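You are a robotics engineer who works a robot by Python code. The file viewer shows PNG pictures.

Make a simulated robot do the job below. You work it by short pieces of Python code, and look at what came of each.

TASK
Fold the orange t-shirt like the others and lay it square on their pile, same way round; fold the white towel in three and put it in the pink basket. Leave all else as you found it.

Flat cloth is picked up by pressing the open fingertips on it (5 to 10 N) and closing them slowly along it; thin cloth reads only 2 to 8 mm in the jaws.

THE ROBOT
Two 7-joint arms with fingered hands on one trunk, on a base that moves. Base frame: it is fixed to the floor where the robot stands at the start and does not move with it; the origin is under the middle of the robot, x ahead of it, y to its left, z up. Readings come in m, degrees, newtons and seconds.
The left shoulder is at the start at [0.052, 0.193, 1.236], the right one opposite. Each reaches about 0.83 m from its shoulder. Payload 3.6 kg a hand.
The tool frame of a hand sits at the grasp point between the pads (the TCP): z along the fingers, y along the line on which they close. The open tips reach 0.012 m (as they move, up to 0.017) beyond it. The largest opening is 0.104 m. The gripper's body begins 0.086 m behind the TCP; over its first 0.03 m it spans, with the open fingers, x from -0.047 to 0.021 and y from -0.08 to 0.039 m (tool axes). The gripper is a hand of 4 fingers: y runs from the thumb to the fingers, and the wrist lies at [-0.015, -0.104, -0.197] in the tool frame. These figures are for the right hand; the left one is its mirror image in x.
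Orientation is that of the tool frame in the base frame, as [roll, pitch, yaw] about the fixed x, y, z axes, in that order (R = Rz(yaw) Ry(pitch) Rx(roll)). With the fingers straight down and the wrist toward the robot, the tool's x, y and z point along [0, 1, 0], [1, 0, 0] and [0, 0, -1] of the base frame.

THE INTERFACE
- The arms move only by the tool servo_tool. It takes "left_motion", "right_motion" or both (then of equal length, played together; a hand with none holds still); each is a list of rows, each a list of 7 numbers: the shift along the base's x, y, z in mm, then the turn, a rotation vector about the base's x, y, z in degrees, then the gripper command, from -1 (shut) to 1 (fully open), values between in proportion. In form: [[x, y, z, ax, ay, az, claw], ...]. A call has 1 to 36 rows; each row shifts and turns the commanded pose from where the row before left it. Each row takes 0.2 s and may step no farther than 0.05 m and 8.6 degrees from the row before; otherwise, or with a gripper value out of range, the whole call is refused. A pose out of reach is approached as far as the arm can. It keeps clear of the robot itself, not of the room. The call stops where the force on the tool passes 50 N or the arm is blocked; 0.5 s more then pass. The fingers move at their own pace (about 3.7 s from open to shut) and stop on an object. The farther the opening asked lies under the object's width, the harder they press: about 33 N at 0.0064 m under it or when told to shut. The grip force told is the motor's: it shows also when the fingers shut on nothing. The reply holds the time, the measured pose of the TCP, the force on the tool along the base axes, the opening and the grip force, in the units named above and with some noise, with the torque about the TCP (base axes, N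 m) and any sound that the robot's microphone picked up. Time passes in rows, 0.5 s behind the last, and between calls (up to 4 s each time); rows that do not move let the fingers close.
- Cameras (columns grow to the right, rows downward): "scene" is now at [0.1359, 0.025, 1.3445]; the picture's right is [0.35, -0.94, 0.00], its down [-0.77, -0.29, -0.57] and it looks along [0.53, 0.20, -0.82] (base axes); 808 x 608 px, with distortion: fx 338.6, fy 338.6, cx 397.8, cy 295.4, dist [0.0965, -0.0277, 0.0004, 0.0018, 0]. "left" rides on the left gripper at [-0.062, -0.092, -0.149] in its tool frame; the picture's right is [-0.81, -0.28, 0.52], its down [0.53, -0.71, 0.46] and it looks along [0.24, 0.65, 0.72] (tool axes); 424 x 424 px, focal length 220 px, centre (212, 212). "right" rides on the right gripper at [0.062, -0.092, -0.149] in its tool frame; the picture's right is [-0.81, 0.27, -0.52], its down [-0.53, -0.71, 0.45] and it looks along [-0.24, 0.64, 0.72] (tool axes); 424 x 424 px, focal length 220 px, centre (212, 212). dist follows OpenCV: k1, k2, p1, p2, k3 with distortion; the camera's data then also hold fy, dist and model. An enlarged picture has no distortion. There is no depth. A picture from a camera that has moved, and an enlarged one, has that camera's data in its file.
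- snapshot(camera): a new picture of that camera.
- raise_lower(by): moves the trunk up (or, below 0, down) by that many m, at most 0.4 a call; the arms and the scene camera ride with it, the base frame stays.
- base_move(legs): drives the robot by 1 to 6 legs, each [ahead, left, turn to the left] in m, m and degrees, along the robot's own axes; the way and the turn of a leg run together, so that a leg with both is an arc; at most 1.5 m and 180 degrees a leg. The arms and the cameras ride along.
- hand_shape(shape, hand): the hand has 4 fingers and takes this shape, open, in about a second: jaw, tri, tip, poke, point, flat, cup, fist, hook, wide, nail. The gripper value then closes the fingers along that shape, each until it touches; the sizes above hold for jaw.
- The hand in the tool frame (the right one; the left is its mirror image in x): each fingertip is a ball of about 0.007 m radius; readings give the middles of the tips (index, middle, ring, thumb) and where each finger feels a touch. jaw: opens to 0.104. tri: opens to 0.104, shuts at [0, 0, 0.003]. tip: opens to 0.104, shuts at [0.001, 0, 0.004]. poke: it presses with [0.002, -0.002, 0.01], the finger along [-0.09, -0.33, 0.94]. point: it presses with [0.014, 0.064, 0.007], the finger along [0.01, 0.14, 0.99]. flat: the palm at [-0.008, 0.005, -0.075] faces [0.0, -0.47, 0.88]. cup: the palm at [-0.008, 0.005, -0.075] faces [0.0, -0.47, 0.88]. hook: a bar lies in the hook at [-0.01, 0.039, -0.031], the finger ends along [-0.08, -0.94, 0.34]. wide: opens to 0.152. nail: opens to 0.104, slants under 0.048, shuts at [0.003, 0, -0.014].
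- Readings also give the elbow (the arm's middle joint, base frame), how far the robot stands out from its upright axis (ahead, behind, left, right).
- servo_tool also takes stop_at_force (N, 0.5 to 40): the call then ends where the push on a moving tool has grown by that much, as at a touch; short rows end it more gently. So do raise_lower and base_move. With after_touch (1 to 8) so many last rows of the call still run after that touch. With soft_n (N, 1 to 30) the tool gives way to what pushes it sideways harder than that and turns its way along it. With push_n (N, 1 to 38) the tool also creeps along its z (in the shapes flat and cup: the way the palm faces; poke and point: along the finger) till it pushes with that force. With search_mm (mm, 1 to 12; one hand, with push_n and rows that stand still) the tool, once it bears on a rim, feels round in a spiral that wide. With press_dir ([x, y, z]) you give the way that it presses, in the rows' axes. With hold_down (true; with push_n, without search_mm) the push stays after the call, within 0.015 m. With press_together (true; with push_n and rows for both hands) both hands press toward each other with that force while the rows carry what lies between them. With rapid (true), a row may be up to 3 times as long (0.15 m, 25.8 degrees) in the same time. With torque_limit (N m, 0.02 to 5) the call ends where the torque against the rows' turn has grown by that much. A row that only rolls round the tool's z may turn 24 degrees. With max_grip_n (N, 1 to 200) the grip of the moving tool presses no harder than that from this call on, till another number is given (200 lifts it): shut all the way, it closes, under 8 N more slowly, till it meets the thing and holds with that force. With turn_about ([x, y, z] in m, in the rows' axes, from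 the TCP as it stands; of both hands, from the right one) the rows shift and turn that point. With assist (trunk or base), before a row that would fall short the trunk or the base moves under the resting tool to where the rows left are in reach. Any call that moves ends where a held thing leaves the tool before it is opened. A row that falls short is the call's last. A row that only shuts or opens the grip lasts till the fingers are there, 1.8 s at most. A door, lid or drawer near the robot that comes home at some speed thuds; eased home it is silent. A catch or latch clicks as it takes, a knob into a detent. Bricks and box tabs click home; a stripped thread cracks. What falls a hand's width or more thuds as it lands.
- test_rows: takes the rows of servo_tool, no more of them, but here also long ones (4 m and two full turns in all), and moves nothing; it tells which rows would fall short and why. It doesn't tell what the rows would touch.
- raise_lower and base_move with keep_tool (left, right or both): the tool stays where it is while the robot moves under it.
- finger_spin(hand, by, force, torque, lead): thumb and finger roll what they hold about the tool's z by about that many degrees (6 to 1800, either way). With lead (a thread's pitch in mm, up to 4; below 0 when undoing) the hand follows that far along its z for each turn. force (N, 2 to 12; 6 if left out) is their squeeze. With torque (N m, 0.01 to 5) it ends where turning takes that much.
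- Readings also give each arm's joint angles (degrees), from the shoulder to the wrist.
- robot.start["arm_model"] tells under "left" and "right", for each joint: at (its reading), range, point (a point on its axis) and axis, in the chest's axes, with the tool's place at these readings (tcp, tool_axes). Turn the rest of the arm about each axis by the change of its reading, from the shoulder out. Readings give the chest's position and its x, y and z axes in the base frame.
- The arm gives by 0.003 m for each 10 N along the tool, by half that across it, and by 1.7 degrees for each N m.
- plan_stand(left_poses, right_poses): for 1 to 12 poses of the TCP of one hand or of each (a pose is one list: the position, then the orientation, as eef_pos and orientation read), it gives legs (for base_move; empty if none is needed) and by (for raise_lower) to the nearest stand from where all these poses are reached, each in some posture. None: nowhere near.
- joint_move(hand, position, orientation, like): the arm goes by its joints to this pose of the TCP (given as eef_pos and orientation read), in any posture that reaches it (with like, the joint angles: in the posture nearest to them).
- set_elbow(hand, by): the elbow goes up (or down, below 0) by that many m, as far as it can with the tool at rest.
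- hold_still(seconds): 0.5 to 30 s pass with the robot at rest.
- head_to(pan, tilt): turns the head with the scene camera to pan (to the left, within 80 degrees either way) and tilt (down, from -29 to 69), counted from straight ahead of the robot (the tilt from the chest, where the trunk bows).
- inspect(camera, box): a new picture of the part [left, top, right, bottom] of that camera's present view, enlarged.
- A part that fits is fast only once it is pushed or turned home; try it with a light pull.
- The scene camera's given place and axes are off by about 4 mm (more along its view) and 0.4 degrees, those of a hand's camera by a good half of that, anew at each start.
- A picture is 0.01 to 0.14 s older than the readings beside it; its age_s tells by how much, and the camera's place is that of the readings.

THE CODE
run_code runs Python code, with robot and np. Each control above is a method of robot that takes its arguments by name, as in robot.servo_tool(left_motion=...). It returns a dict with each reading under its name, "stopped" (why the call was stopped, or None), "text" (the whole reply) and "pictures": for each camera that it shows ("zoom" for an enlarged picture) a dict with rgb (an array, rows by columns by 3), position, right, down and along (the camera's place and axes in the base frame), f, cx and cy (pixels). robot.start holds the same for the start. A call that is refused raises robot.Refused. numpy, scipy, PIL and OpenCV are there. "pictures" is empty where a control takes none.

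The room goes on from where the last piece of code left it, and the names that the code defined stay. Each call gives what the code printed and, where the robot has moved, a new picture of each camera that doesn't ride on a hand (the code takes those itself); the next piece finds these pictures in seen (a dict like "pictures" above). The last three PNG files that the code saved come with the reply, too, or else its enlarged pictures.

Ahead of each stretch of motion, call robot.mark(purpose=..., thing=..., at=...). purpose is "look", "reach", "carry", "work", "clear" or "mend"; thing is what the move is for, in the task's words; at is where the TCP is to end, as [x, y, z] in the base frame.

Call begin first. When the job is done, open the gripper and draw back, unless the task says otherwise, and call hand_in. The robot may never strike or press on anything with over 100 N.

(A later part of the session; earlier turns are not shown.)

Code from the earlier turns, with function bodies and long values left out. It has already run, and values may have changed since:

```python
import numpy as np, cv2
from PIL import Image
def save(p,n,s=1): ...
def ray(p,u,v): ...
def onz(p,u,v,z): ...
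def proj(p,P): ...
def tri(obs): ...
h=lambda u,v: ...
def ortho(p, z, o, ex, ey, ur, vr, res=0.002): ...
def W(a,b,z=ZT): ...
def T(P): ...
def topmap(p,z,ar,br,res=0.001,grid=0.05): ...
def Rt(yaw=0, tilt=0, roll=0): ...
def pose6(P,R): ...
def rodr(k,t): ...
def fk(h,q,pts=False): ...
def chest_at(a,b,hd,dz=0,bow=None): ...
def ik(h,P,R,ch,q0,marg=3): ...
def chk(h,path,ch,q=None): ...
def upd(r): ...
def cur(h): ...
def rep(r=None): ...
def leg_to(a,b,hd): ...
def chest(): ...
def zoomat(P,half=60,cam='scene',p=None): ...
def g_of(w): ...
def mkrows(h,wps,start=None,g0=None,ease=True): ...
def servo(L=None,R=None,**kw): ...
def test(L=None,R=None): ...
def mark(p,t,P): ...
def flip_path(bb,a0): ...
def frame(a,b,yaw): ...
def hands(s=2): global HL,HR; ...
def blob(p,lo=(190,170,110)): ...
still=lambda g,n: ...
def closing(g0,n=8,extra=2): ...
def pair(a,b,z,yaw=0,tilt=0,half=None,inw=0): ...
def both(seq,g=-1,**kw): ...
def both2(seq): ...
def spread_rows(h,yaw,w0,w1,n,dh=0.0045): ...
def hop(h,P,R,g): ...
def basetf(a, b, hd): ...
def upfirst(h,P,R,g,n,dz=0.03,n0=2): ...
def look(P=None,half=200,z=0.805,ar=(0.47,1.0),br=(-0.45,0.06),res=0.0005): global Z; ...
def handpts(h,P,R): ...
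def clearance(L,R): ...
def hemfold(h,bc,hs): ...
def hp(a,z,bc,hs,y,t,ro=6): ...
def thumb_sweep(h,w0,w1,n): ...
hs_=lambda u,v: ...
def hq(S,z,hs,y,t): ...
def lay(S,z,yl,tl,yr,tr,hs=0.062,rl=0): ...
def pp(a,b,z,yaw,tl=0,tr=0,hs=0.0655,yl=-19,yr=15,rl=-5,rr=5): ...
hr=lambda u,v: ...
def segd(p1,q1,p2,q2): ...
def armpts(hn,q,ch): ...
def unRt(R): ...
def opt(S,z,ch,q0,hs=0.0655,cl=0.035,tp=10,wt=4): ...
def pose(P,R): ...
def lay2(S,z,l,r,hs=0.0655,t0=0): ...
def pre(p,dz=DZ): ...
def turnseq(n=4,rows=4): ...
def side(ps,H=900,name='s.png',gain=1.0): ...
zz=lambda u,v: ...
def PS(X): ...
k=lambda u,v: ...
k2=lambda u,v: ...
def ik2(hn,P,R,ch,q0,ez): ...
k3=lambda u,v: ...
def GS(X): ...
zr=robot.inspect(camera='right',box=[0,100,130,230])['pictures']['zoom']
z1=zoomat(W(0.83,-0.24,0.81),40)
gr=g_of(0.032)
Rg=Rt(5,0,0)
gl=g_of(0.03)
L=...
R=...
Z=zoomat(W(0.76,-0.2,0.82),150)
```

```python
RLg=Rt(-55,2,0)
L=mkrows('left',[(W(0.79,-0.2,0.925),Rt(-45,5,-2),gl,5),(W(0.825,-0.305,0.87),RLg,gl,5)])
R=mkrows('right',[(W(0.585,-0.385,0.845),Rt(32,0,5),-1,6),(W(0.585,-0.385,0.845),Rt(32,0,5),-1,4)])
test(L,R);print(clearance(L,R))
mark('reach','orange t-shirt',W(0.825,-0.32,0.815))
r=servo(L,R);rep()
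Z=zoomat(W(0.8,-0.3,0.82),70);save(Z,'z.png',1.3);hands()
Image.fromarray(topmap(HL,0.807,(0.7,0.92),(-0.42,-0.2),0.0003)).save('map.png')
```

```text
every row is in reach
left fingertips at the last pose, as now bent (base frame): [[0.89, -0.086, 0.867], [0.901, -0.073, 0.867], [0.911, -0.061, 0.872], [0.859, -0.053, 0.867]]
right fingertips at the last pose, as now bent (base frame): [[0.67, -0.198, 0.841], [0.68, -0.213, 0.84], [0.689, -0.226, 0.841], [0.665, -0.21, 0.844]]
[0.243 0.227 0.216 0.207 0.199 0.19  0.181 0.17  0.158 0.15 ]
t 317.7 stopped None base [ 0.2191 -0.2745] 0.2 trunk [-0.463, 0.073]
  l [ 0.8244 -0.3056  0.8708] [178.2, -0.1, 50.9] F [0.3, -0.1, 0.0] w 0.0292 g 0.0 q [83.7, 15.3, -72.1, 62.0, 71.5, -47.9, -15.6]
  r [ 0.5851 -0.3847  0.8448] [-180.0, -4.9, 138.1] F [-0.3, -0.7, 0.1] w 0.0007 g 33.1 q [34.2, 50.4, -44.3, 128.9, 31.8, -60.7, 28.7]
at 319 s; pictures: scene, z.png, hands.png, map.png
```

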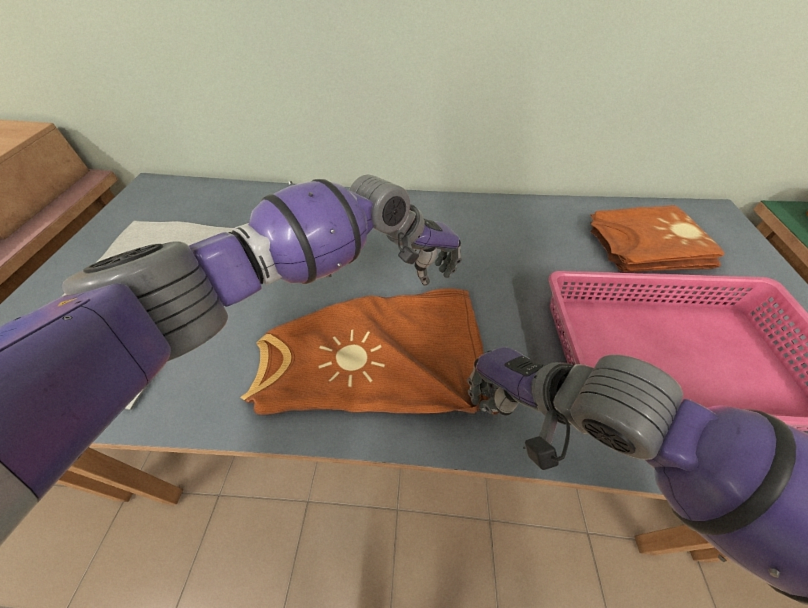

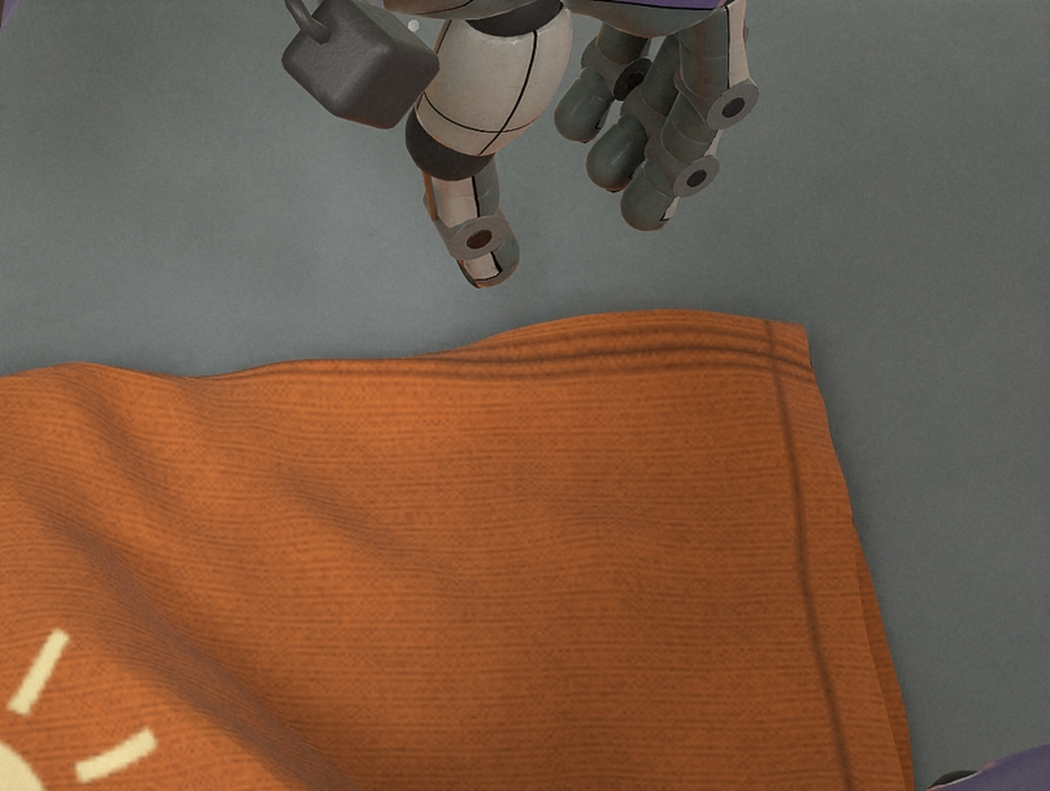

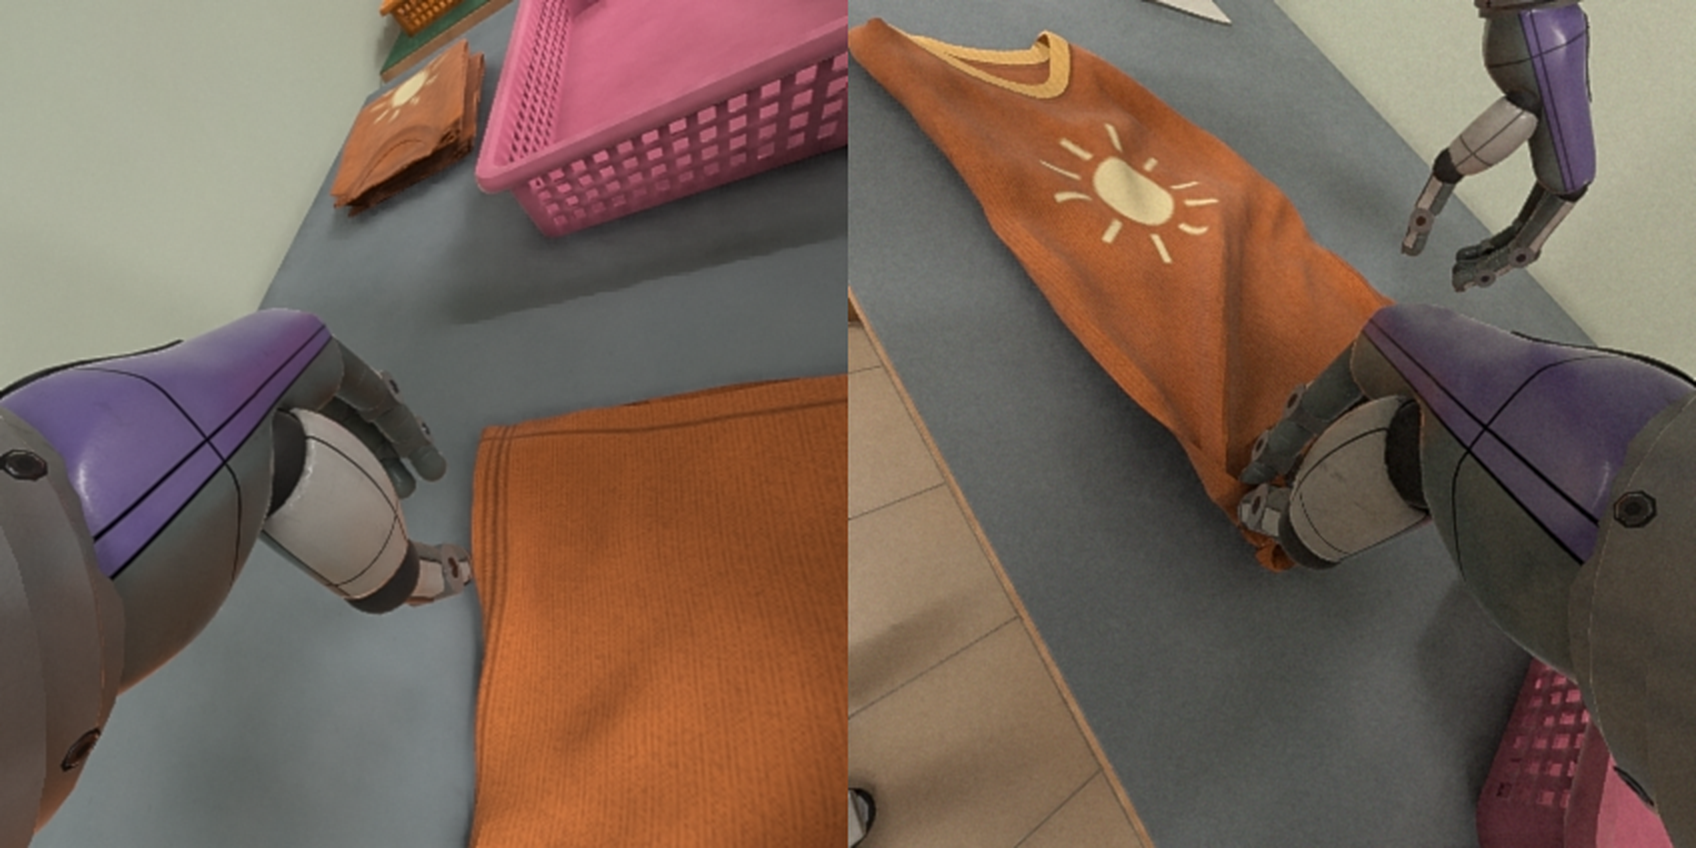

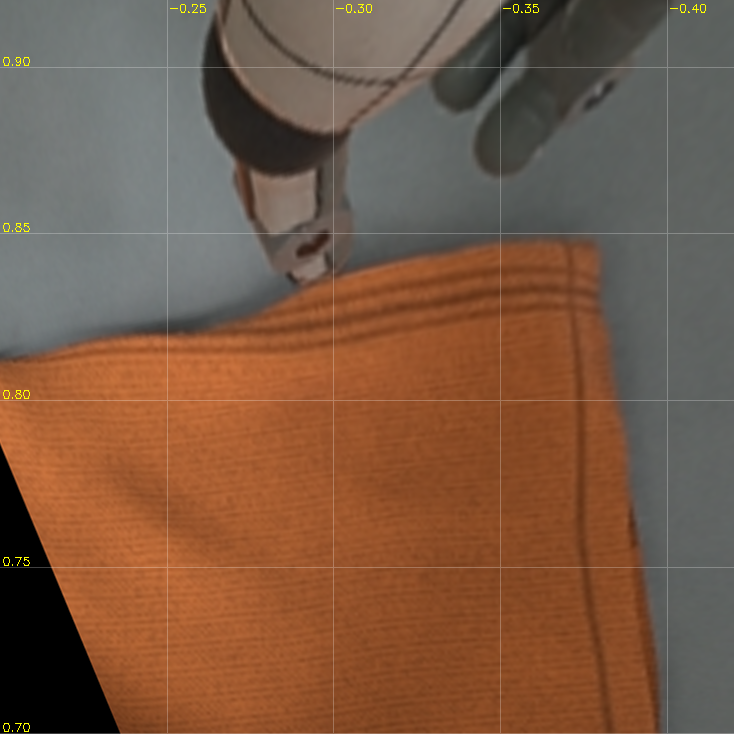

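```python
RLg=Rt(-55,1,0)
L=mkrows('left',[(W(0.825,-0.355,0.84),RLg,gl,3),(W(0.825,-0.362,0.819),RLg,gl,3)])
test(L,None)
r=servo(L,None)
r=servo(still(gl,4)+closing(gl,7,1),None,push_n=7);rep()
hands()
HS=0.135
def hang(a,b,z,t,hs=HS,yl=-10,yr=35,yaw=0):
    F=frame(a,b,yaw);return (F(0,hs,z),Rt(yl+yaw,t,-3)),(F(0,-hs,z),Rt(yr+yaw,t,3))
print(np.linalg.norm(cur('left')[0]-cur('right')[0]))
```

```text
every row is in reach
left fingertips at the last pose, as now bent (base frame): [[0.906, -0.141, 0.815], [0.917, -0.127, 0.815], [0.927, -0.115, 0.819], [0.875, -0.108, 0.816]]
t 324.4 stopped None base [ 0.2191 -0.2745] 0.2 trunk [-0.463, 0.073]
  l [ 0.8262 -0.363   0.8116] [178.5, -0.2, 50.9] F [0.9, -0.3, 7.2] w 0.0034 g 32.7 q [80.6, 0.3, -71.4, 40.5, 71.7, -41.2, -24.5]
  r [ 0.5848 -0.3849  0.8448] [-180.0, -4.9, 138.1] F [0.0, -0.7, 0.2] w 0.0007 g 33.0 q [34.2, 50.5, -44.3, 128.9, 31.8, -60.7, 28.7]
0.2445961774026732
at 325 s; pictures: scene, hands.png
```

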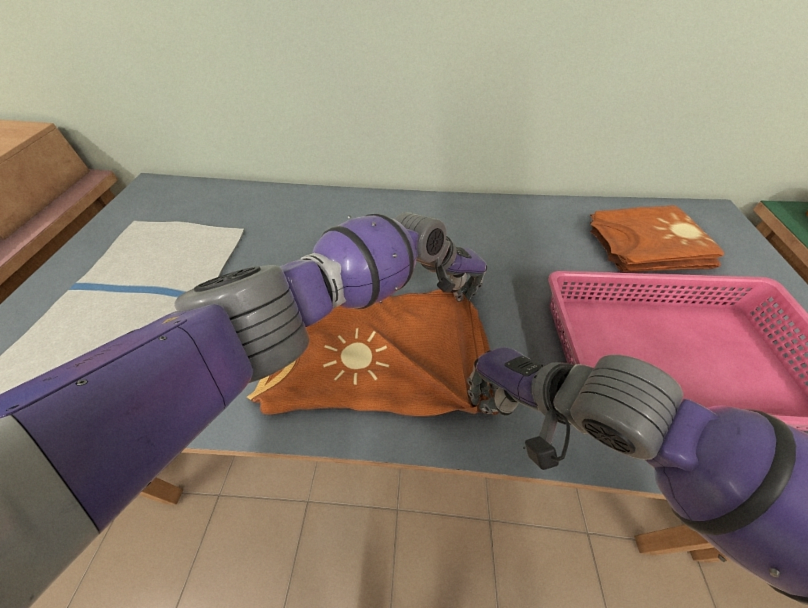

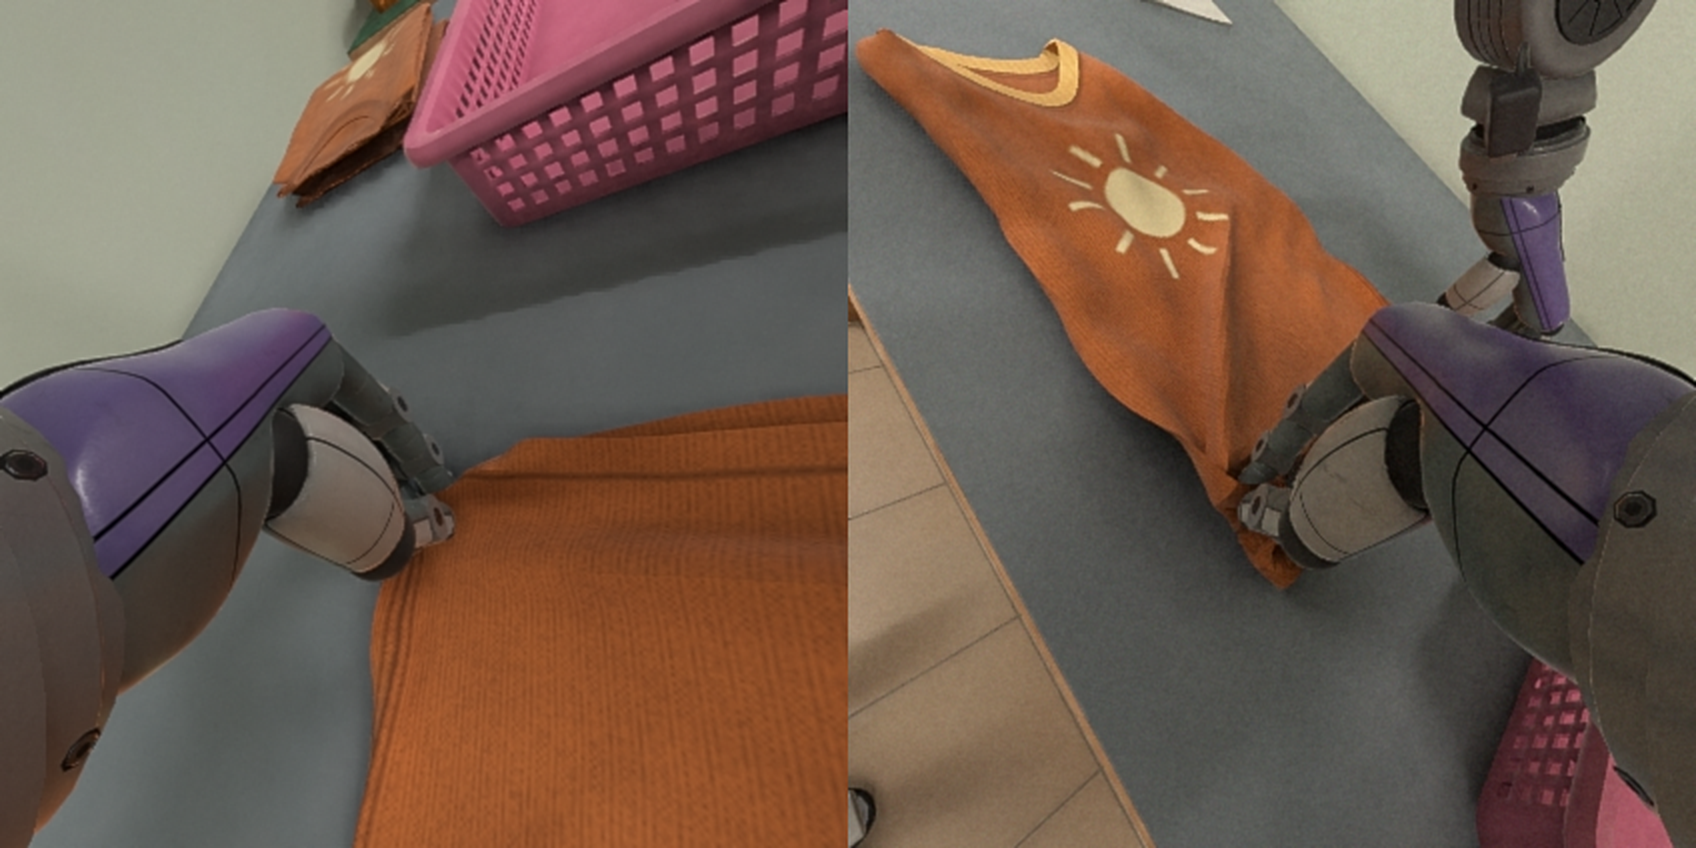

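```python
def hang(a,b,z,t,yl,yr,yaw=0,hs=0.122):
    F=frame(a,b,yaw);return (F(0,hs,z),Rt(yl,t,0)),(F(0,-hs,z),Rt(yr,t,2))
seq=[(hang(0.715,-0.345,0.93,8,-48,32,-72),5),(hang(0.80,-0.26,1.12,26,-25,33,-35),8),(hang(0.97,-0.18,1.30,48,0,35,0),9)]
L,R=both(seq);test(L,R);print(clearance(L,R).min())
mark('work','orange t-shirt',W(0.97,-0.30,1.30))
r=servo(L,R);rep()
r=upd(robot.head_to(pan=7,tilt=38))
Z=zoomat(W(0.97,-0.18,1.06),190);save(Z,'z.png',1.3)
```

```text
every row is in reach
left fingertips at the last pose, as now bent (base frame): [[0.959, 0.207, 1.302], [0.953, 0.222, 1.302], [0.944, 0.238, 1.301], [0.946, 0.209, 1.293]]
right fingertips at the last pose, as now bent (base frame): [[1.017, -0.013, 1.305], [1.028, -0.027, 1.302], [1.038, -0.04, 1.3], [1.014, -0.024, 1.298]]
0.095
t 329.4 stopped None base [ 0.2191 -0.2745] 0.2 trunk [-0.463, 0.073]
  l [ 0.9693 -0.0568  1.2965] [132.3, 0.3, 105.8] F [0.1, -0.2, -0.3] w 0.0022 g 33.3 q [100.3, 35.5, -47.4, 79.7, 24.2, -50.8, 39.0]
  r [ 0.9702 -0.3013  1.2998] [132.1, -2.1, 140.8] F [-1.0, -2.6, -1.9] w 0.0 g 32.5 q [99.7, 13.7, -33.2, 61.5, 59.0, -42.8, -8.1]
at 332 s; pictures: scene, z.png
```

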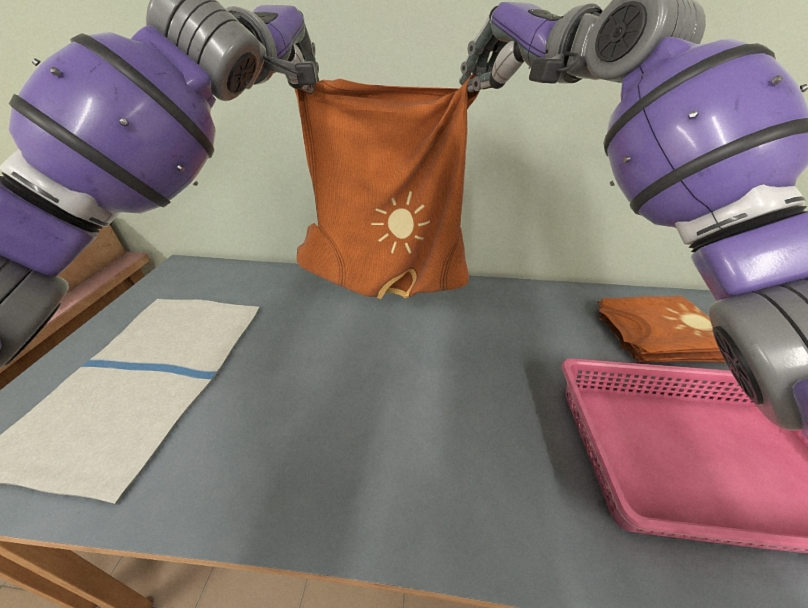

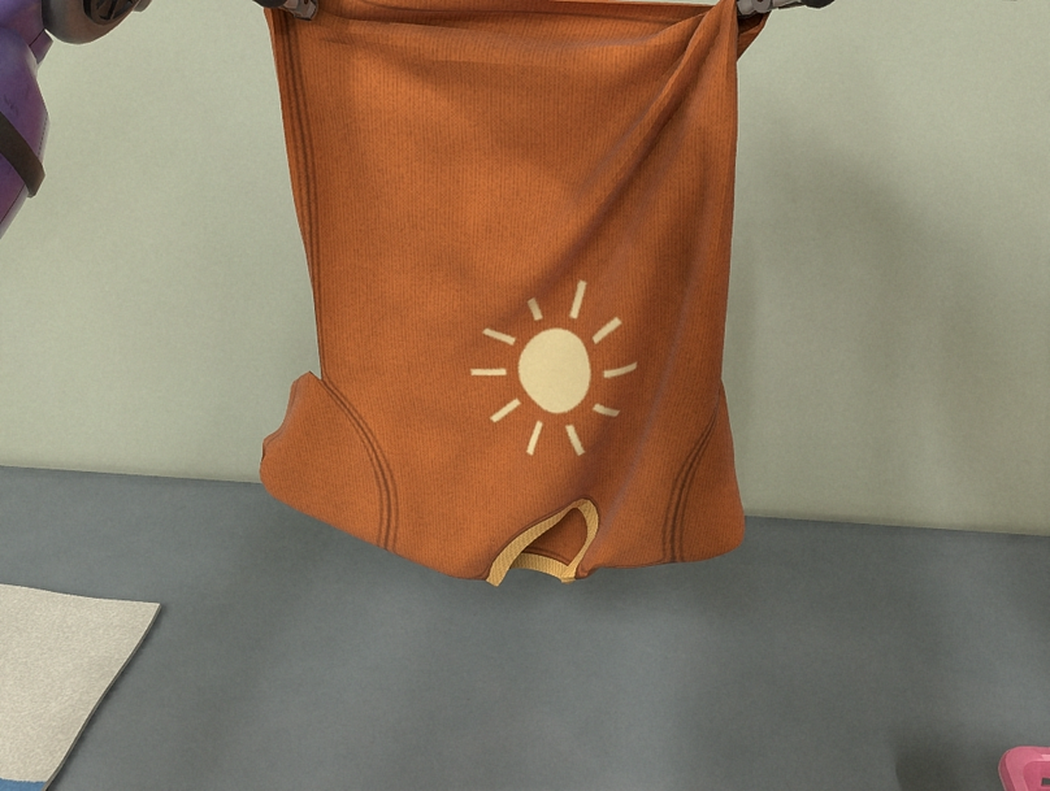

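```python
hands()
seq=[(hang(1.025,-0.17,1.255,50,0,33),4),(hang(0.91,-0.17,1.195,45,0,33),6),(hang(0.78,-0.17,1.11,40,0,33),6)]
L,R=both(seq);test(L,R)
mark('work','orange t-shirt',W(0.48,-0.29,0.825))
r=servo(L,R);rep()
Z=zoomat(W(0.92,-0.18,0.88),190);save(Z,'z.png',1.3);hands()
```

```text
every row is in reach
left fingertips at the last pose, as now bent (base frame): [[0.775, 0.164, 1.115], [0.769, 0.18, 1.115], [0.758, 0.194, 1.113], [0.762, 0.168, 1.109]]
right fingertips at the last pose, as now bent (base frame): [[0.833, -0.054, 1.114], [0.842, -0.072, 1.11], [0.852, -0.083, 1.11], [0.828, -0.065, 1.11]]
t 337.8 stopped None base [ 0.2191 -0.2745] 0.2 trunk [-0.463, 0.073]
  l [ 0.7797 -0.0484  1.1114] [140.1, -0.2, 105.8] F [0.7, -0.4, 0.5] w 0.0022 g 33.0 q [63.4, 62.9, -42.4, 129.6, 9.7, -62.0, 65.3]
  r [ 0.7804 -0.2923  1.1103] [140.1, -1.8, 138.9] F [-0.6, -2.2, -1.3] w 0.0 g 32.9 q [59.4, 27.3, -32.3, 119.8, 28.5, -56.1, 22.5]
at 339 s; pictures: scene, z.png, hands.png
```

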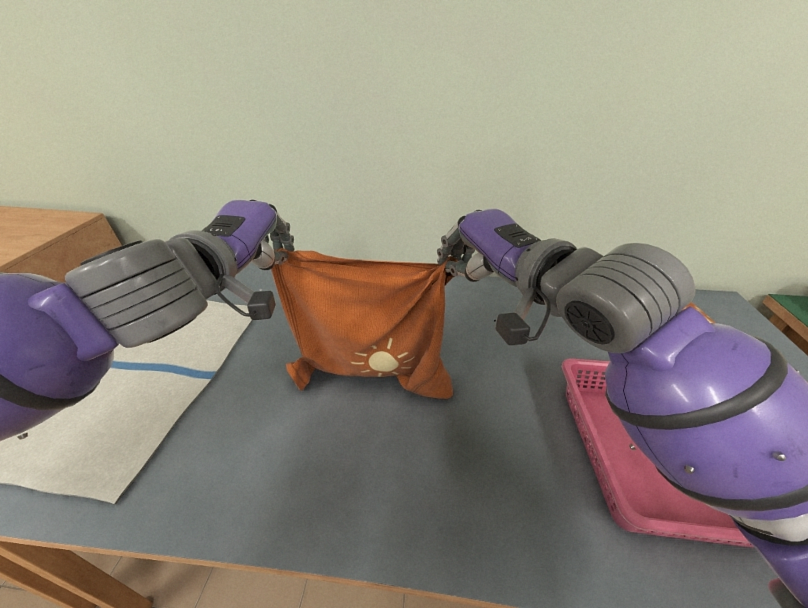

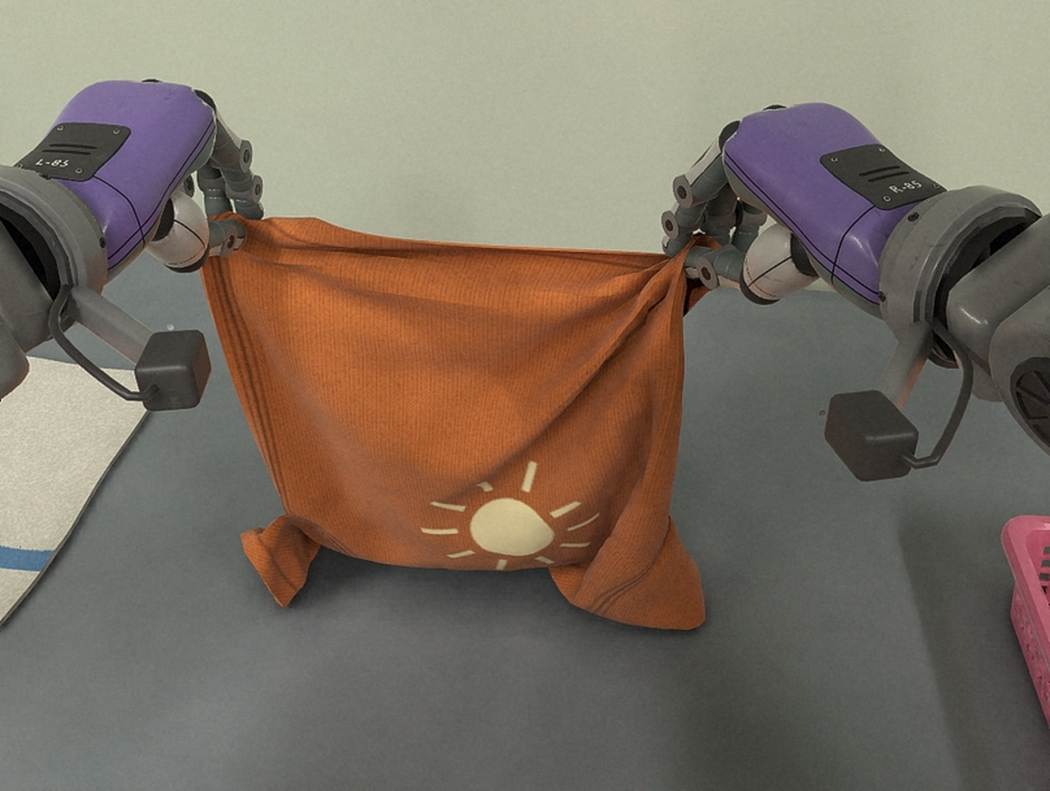

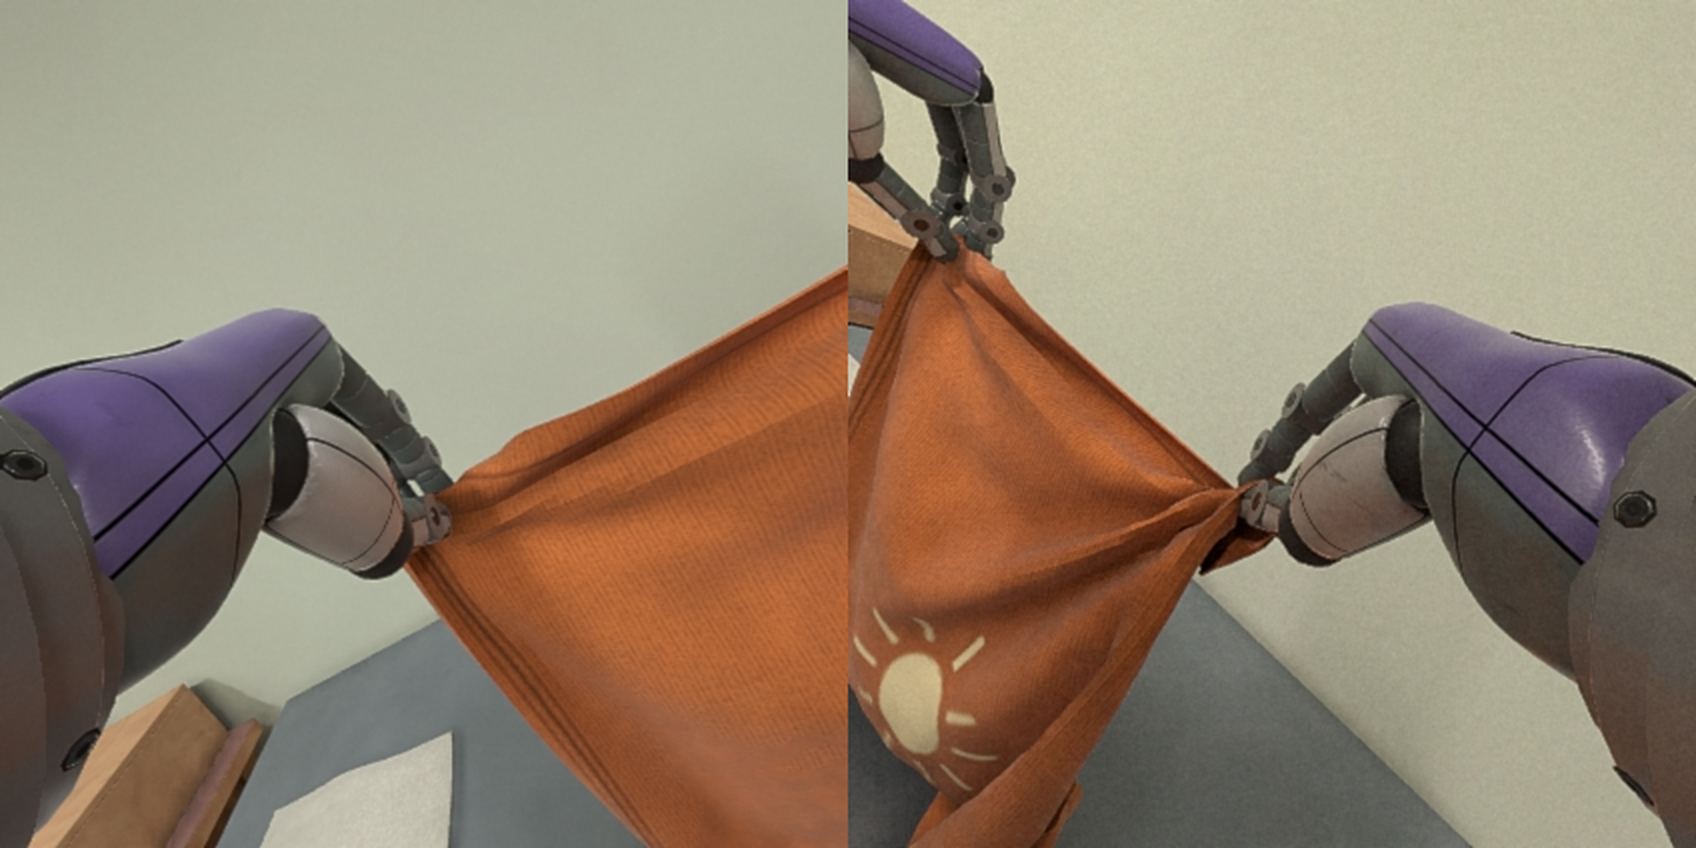

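```python
r=upd(robot.base_move(legs=[leg_to(0.07,-0.19,0)],keep_tool='both'));rep()
r=upd(robot.head_to(pan=0,tilt=52))
seq=[(hang(0.64,-0.17,1.01,36,0,33),6),(hang(0.54,-0.17,0.91,35,0,33),5)]
L,R=both(seq);test(L,R)
r=servo(L,R);rep()
Z=zoomat(W(0.72,-0.18,0.82),190);save(Z,'z.png',1.3);hands()
```

```text
t 343.1 stopped None base [ 0.0725 -0.1924] -0.3 trunk [-0.463, 0.073]
  l [ 0.782  -0.0485  1.1103] [140.2, -0.2, 105.5] F [0.3, -0.5, -0.2] w 0.0022 g 33.3 q [79.7, 32.7, -50.3, 93.5, 5.6, -56.7, 54.1]
  r [ 0.7822 -0.2925  1.1098] [140.2, -1.8, 138.7] F [-0.9, -2.0, -1.6] w 0.0 g 33.2 q [76.4, 28.6, -35.1, 79.7, 60.2, -38.1, -7.9]
every row is in reach
left fingertips at the last pose, as now bent (base frame): [[0.545, 0.098, 0.913], [0.539, 0.114, 0.913], [0.528, 0.128, 0.912], [0.53, 0.101, 0.907]]
right fingertips at the last pose, as now bent (base frame): [[0.602, -0.119, 0.912], [0.611, -0.138, 0.91], [0.621, -0.149, 0.909], [0.597, -0.131, 0.91]]
t 347.6 stopped None base [ 0.0723 -0.1924] -0.3 trunk [-0.463, 0.073]
  l [ 0.5399 -0.0487  0.9103] [145.0, 0.1, 105.7] F [0.3, -0.4, 0.0] w 0.0022 g 33.3 q [37.1, 48.9, -56.7, 128.7, -30.8, -66.5, 79.5]
  r [ 0.5395 -0.2917  0.9105] [145.2, -2.1, 138.9] F [-0.7, -1.9, -1.1] w 0.0 g 33.1 q [21.1, 41.1, -24.9, 121.5, 27.5, -27.2, 12.0]
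at 348 s; pictures: scene, z.png, hands.png
```

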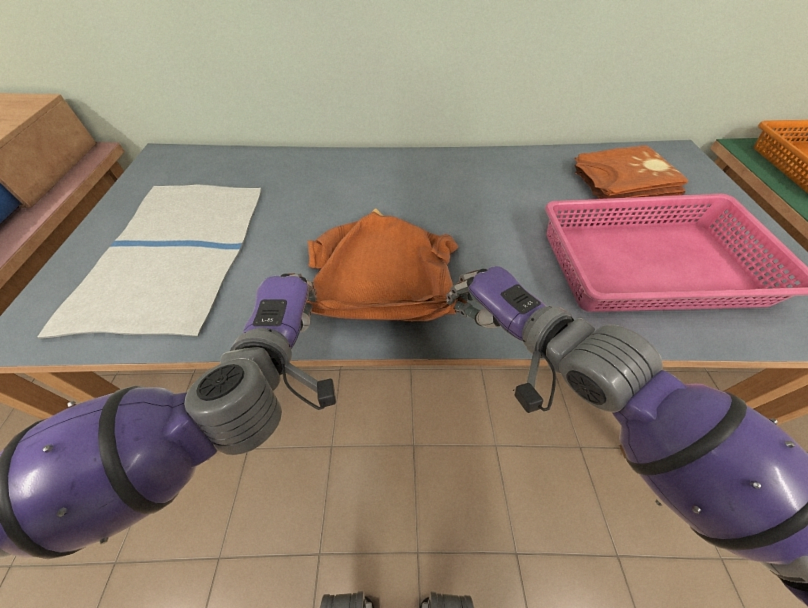

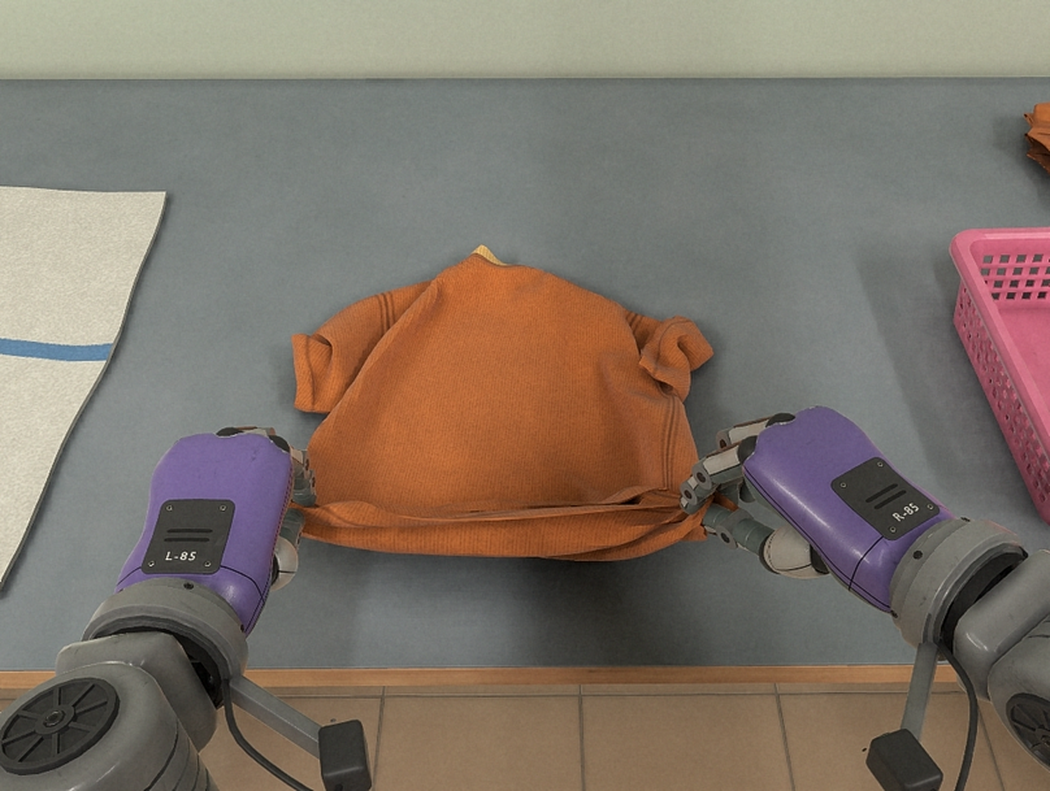

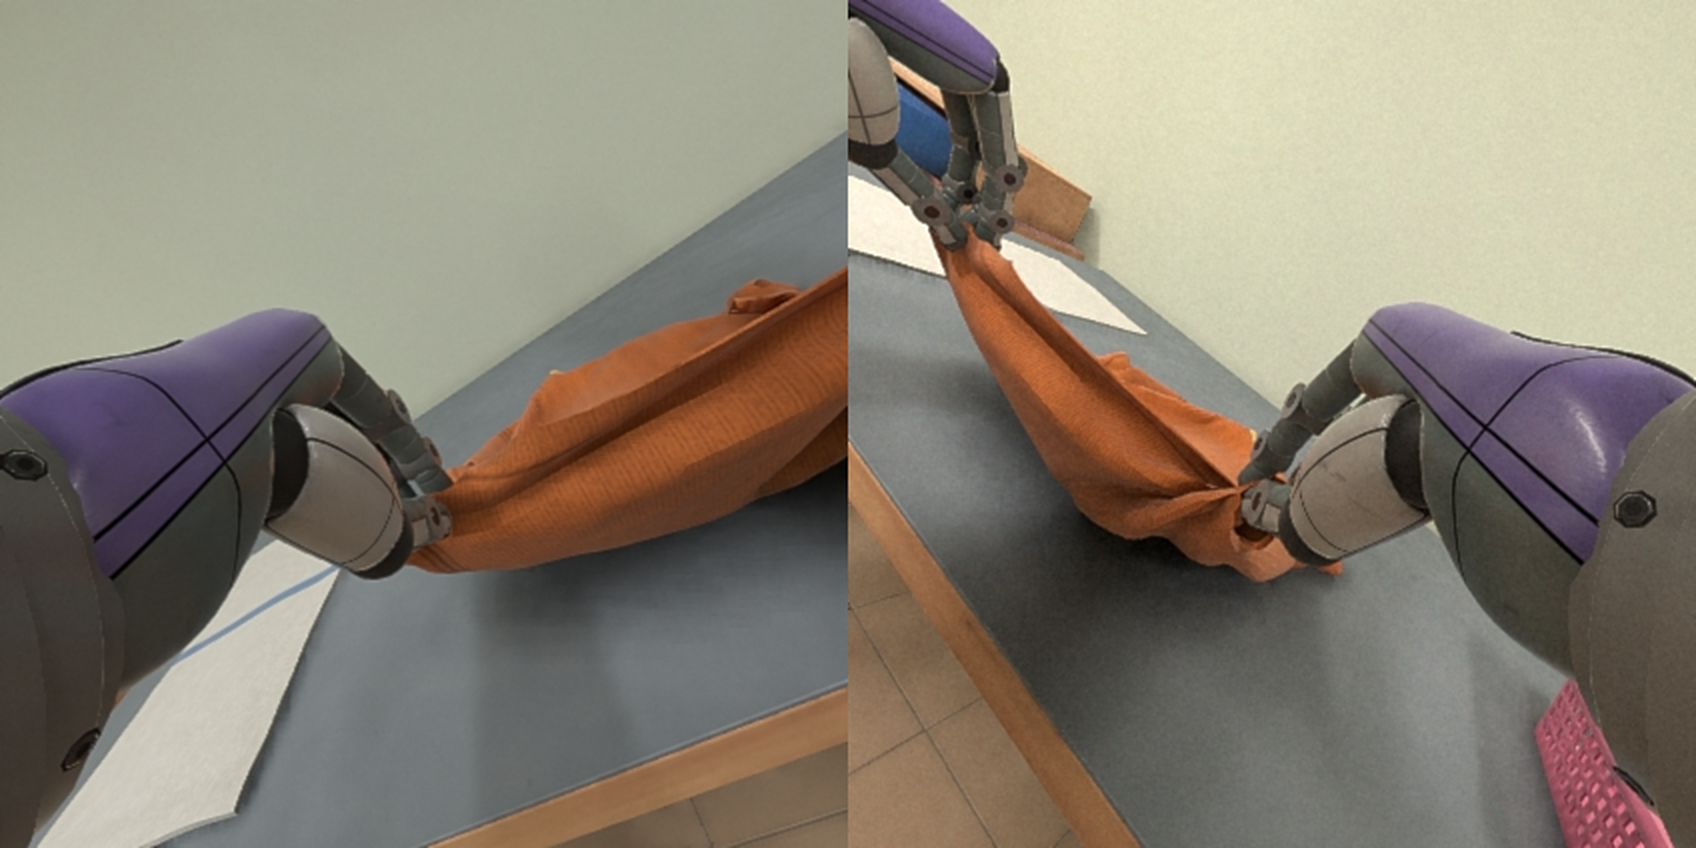

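```python
gl=g_of(0.028)
p1=hang(0.497,-0.165,0.83,42,0,25,hs=0.123)
p2=hang(0.49,-0.165,0.828,42,0,25,hs=0.125)
p3=hang(0.45,-0.165,0.835,40,0,25,hs=0.135)
p4=hang(0.46,-0.165,0.93,20,-8,18,hs=0.19)
L,R=both2([(p1,-1,5),(p2,gl,3),(p2,gl,2),(p3,gl,3),(p4,gl,4)]);test(L,R)
mark('clear','orange t-shirt',p4[1][0])
r=servo(L,R);rep()
Z=zoomat(W(0.69,-0.17,0.81),165);save(Z,'z.png',1.3)
Image.fromarray(topmap(Z,0.808,(0.44,0.96),(-0.45,0.12),0.0006)).save('map.png');hands()
```

```text
every row is in reach
left fingertips at the last pose, as now bent (base frame): [[0.447, 0.146, 0.93], [0.444, 0.162, 0.93], [0.435, 0.177, 0.931], [0.432, 0.151, 0.928]]
right fingertips at the last pose, as now bent (base frame): [[0.546, -0.203, 0.929], [0.55, -0.224, 0.928], [0.557, -0.237, 0.928], [0.539, -0.213, 0.929]]
t 351.6 stopped None base [ 0.0723 -0.1924] -0.3 trunk [-0.463, 0.073]
  l [0.4616 0.0255 0.9299] [159.8, -0.3, 97.7] F [0.0, -0.2, 0.2] w 0.0272 g 0.1 q [33.6, 79.5, -51.4, 144.0, -7.3, -55.2, 82.3]
  r [ 0.4603 -0.3555  0.9302] [159.7, -1.8, 124.2] F [-0.8, -1.2, -0.9] w 0.0286 g 0.1 q [3.9, 34.6, -4.7, 143.1, 21.5, -58.8, 16.2]
at 352 s; pictures: scene, z.png, map.png, hands.png
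```

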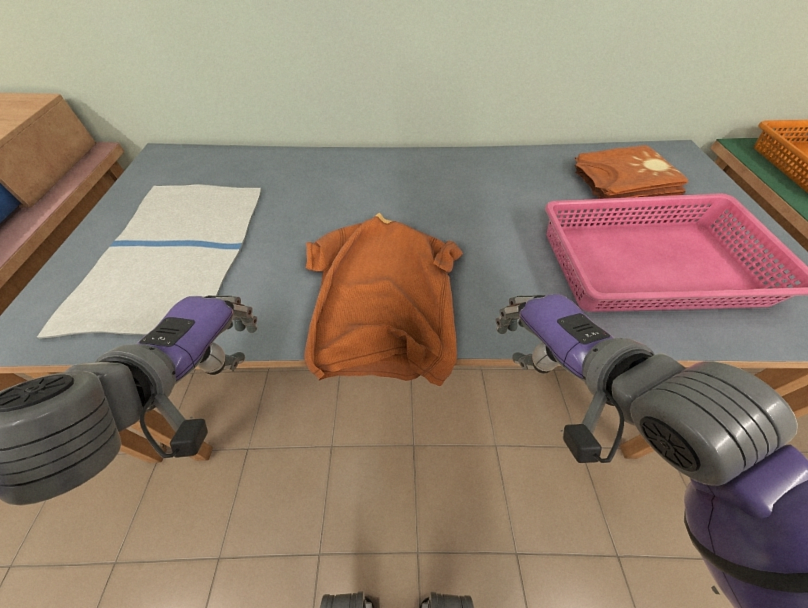

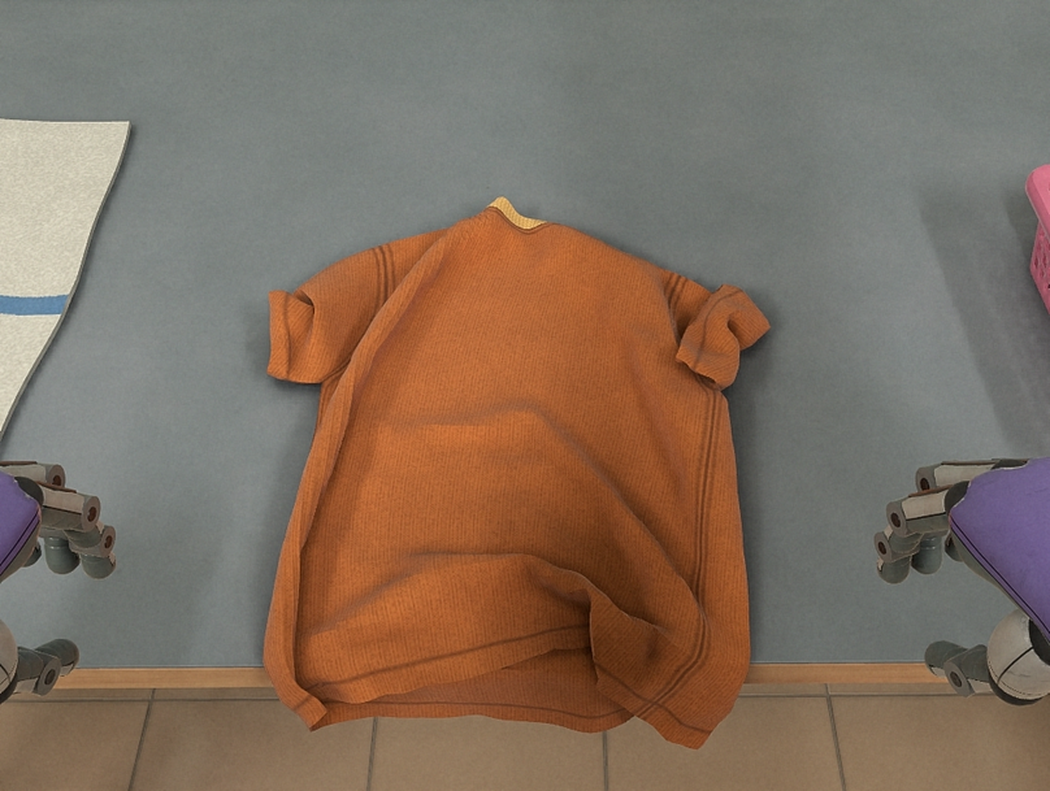

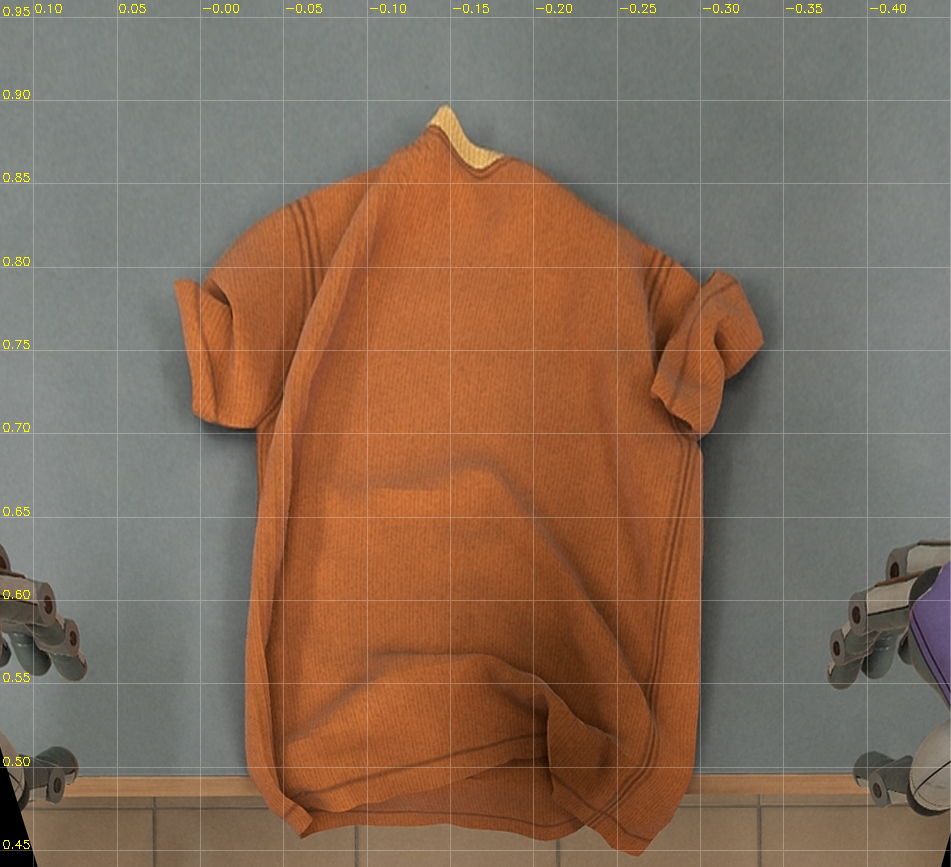

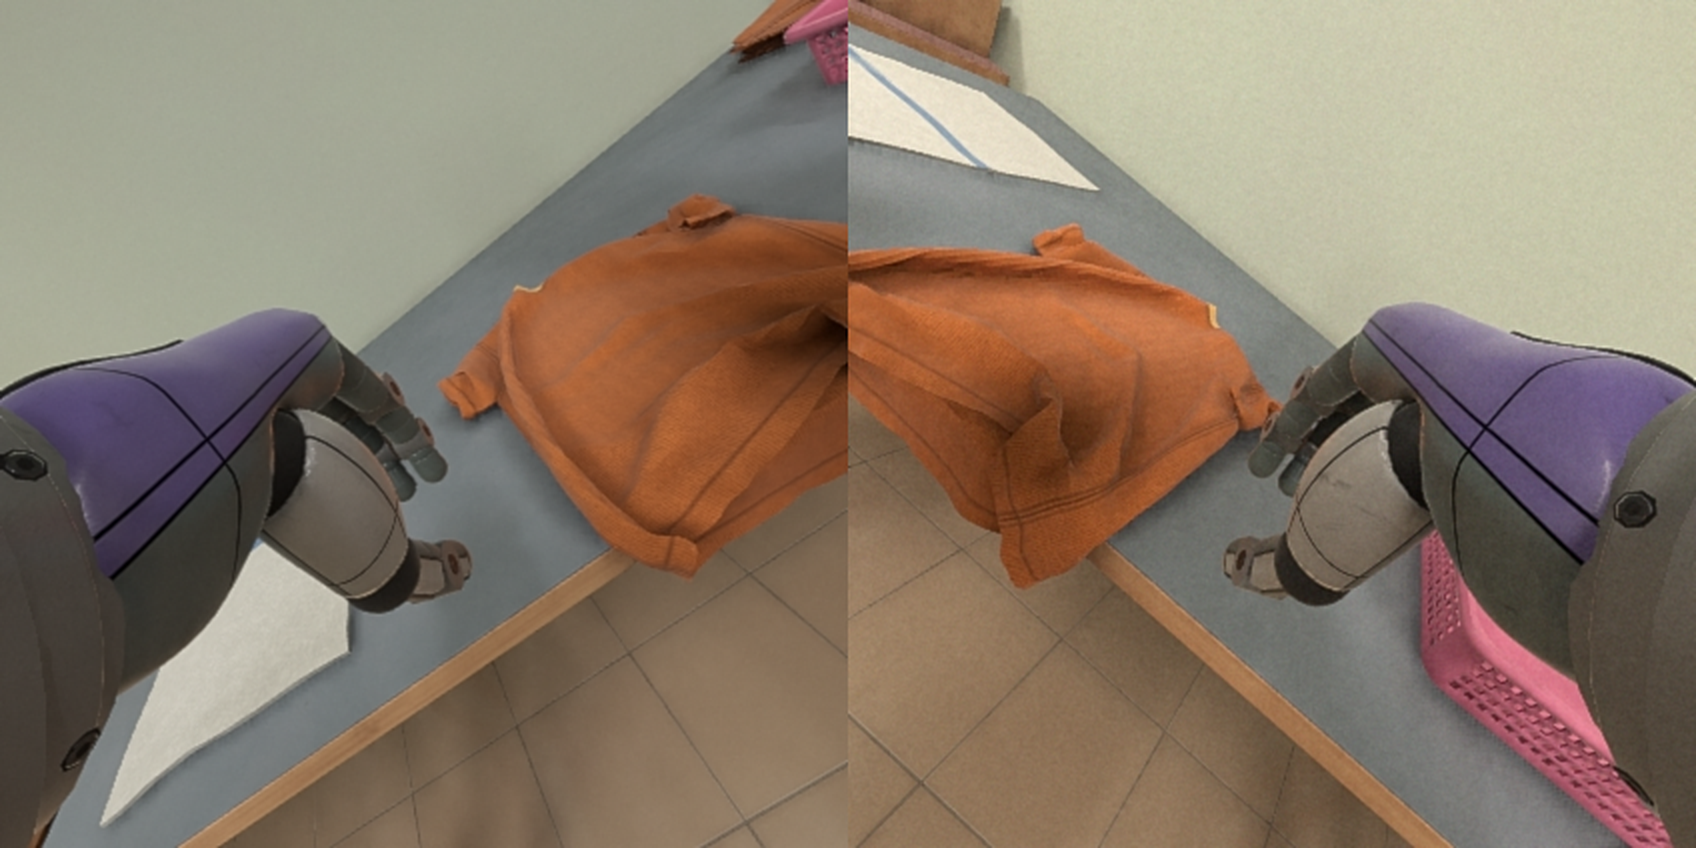

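```python
gl=g_of(0.03)
mark('reach','orange t-shirt',W(0.80,-0.33,0.90))
r=upd(robot.base_move(legs=[leg_to(0.18,-0.17,0)]))
L=mkrows('left',[(W(0.81,0.0,0.90),Rt(-8,4,-3),gl,8)]);R=mkrows('right',[(W(0.79,-0.335,0.90),Rt(10,4,3),gl,8)])
r=servo(L,R);rep()
Z=zoomat(W(0.80,-0.17,0.81),120);save(Z,'z.png',1.5);hands()
```

```text
t 356.1 stopped None base [ 0.1768 -0.1684] 0.3 trunk [-0.462, 0.074]
  l [ 0.8095 -0.0006  0.9008] [175.9, 3.0, 97.8] F [0.2, -0.5, 0.3] w 0.0293 g 0.0 q [73.3, 36.6, -56.4, 83.0, 40.1, -56.9, 34.4]
  r [ 0.7895 -0.3347  0.9008] [176.0, -2.9, 115.9] F [-0.8, -0.7, -0.2] w 0.0298 g 0.1 q [54.4, 20.6, -20.5, 88.5, 25.6, -71.8, 11.1]
at 356 s; pictures: scene, z.png, hands.png
```

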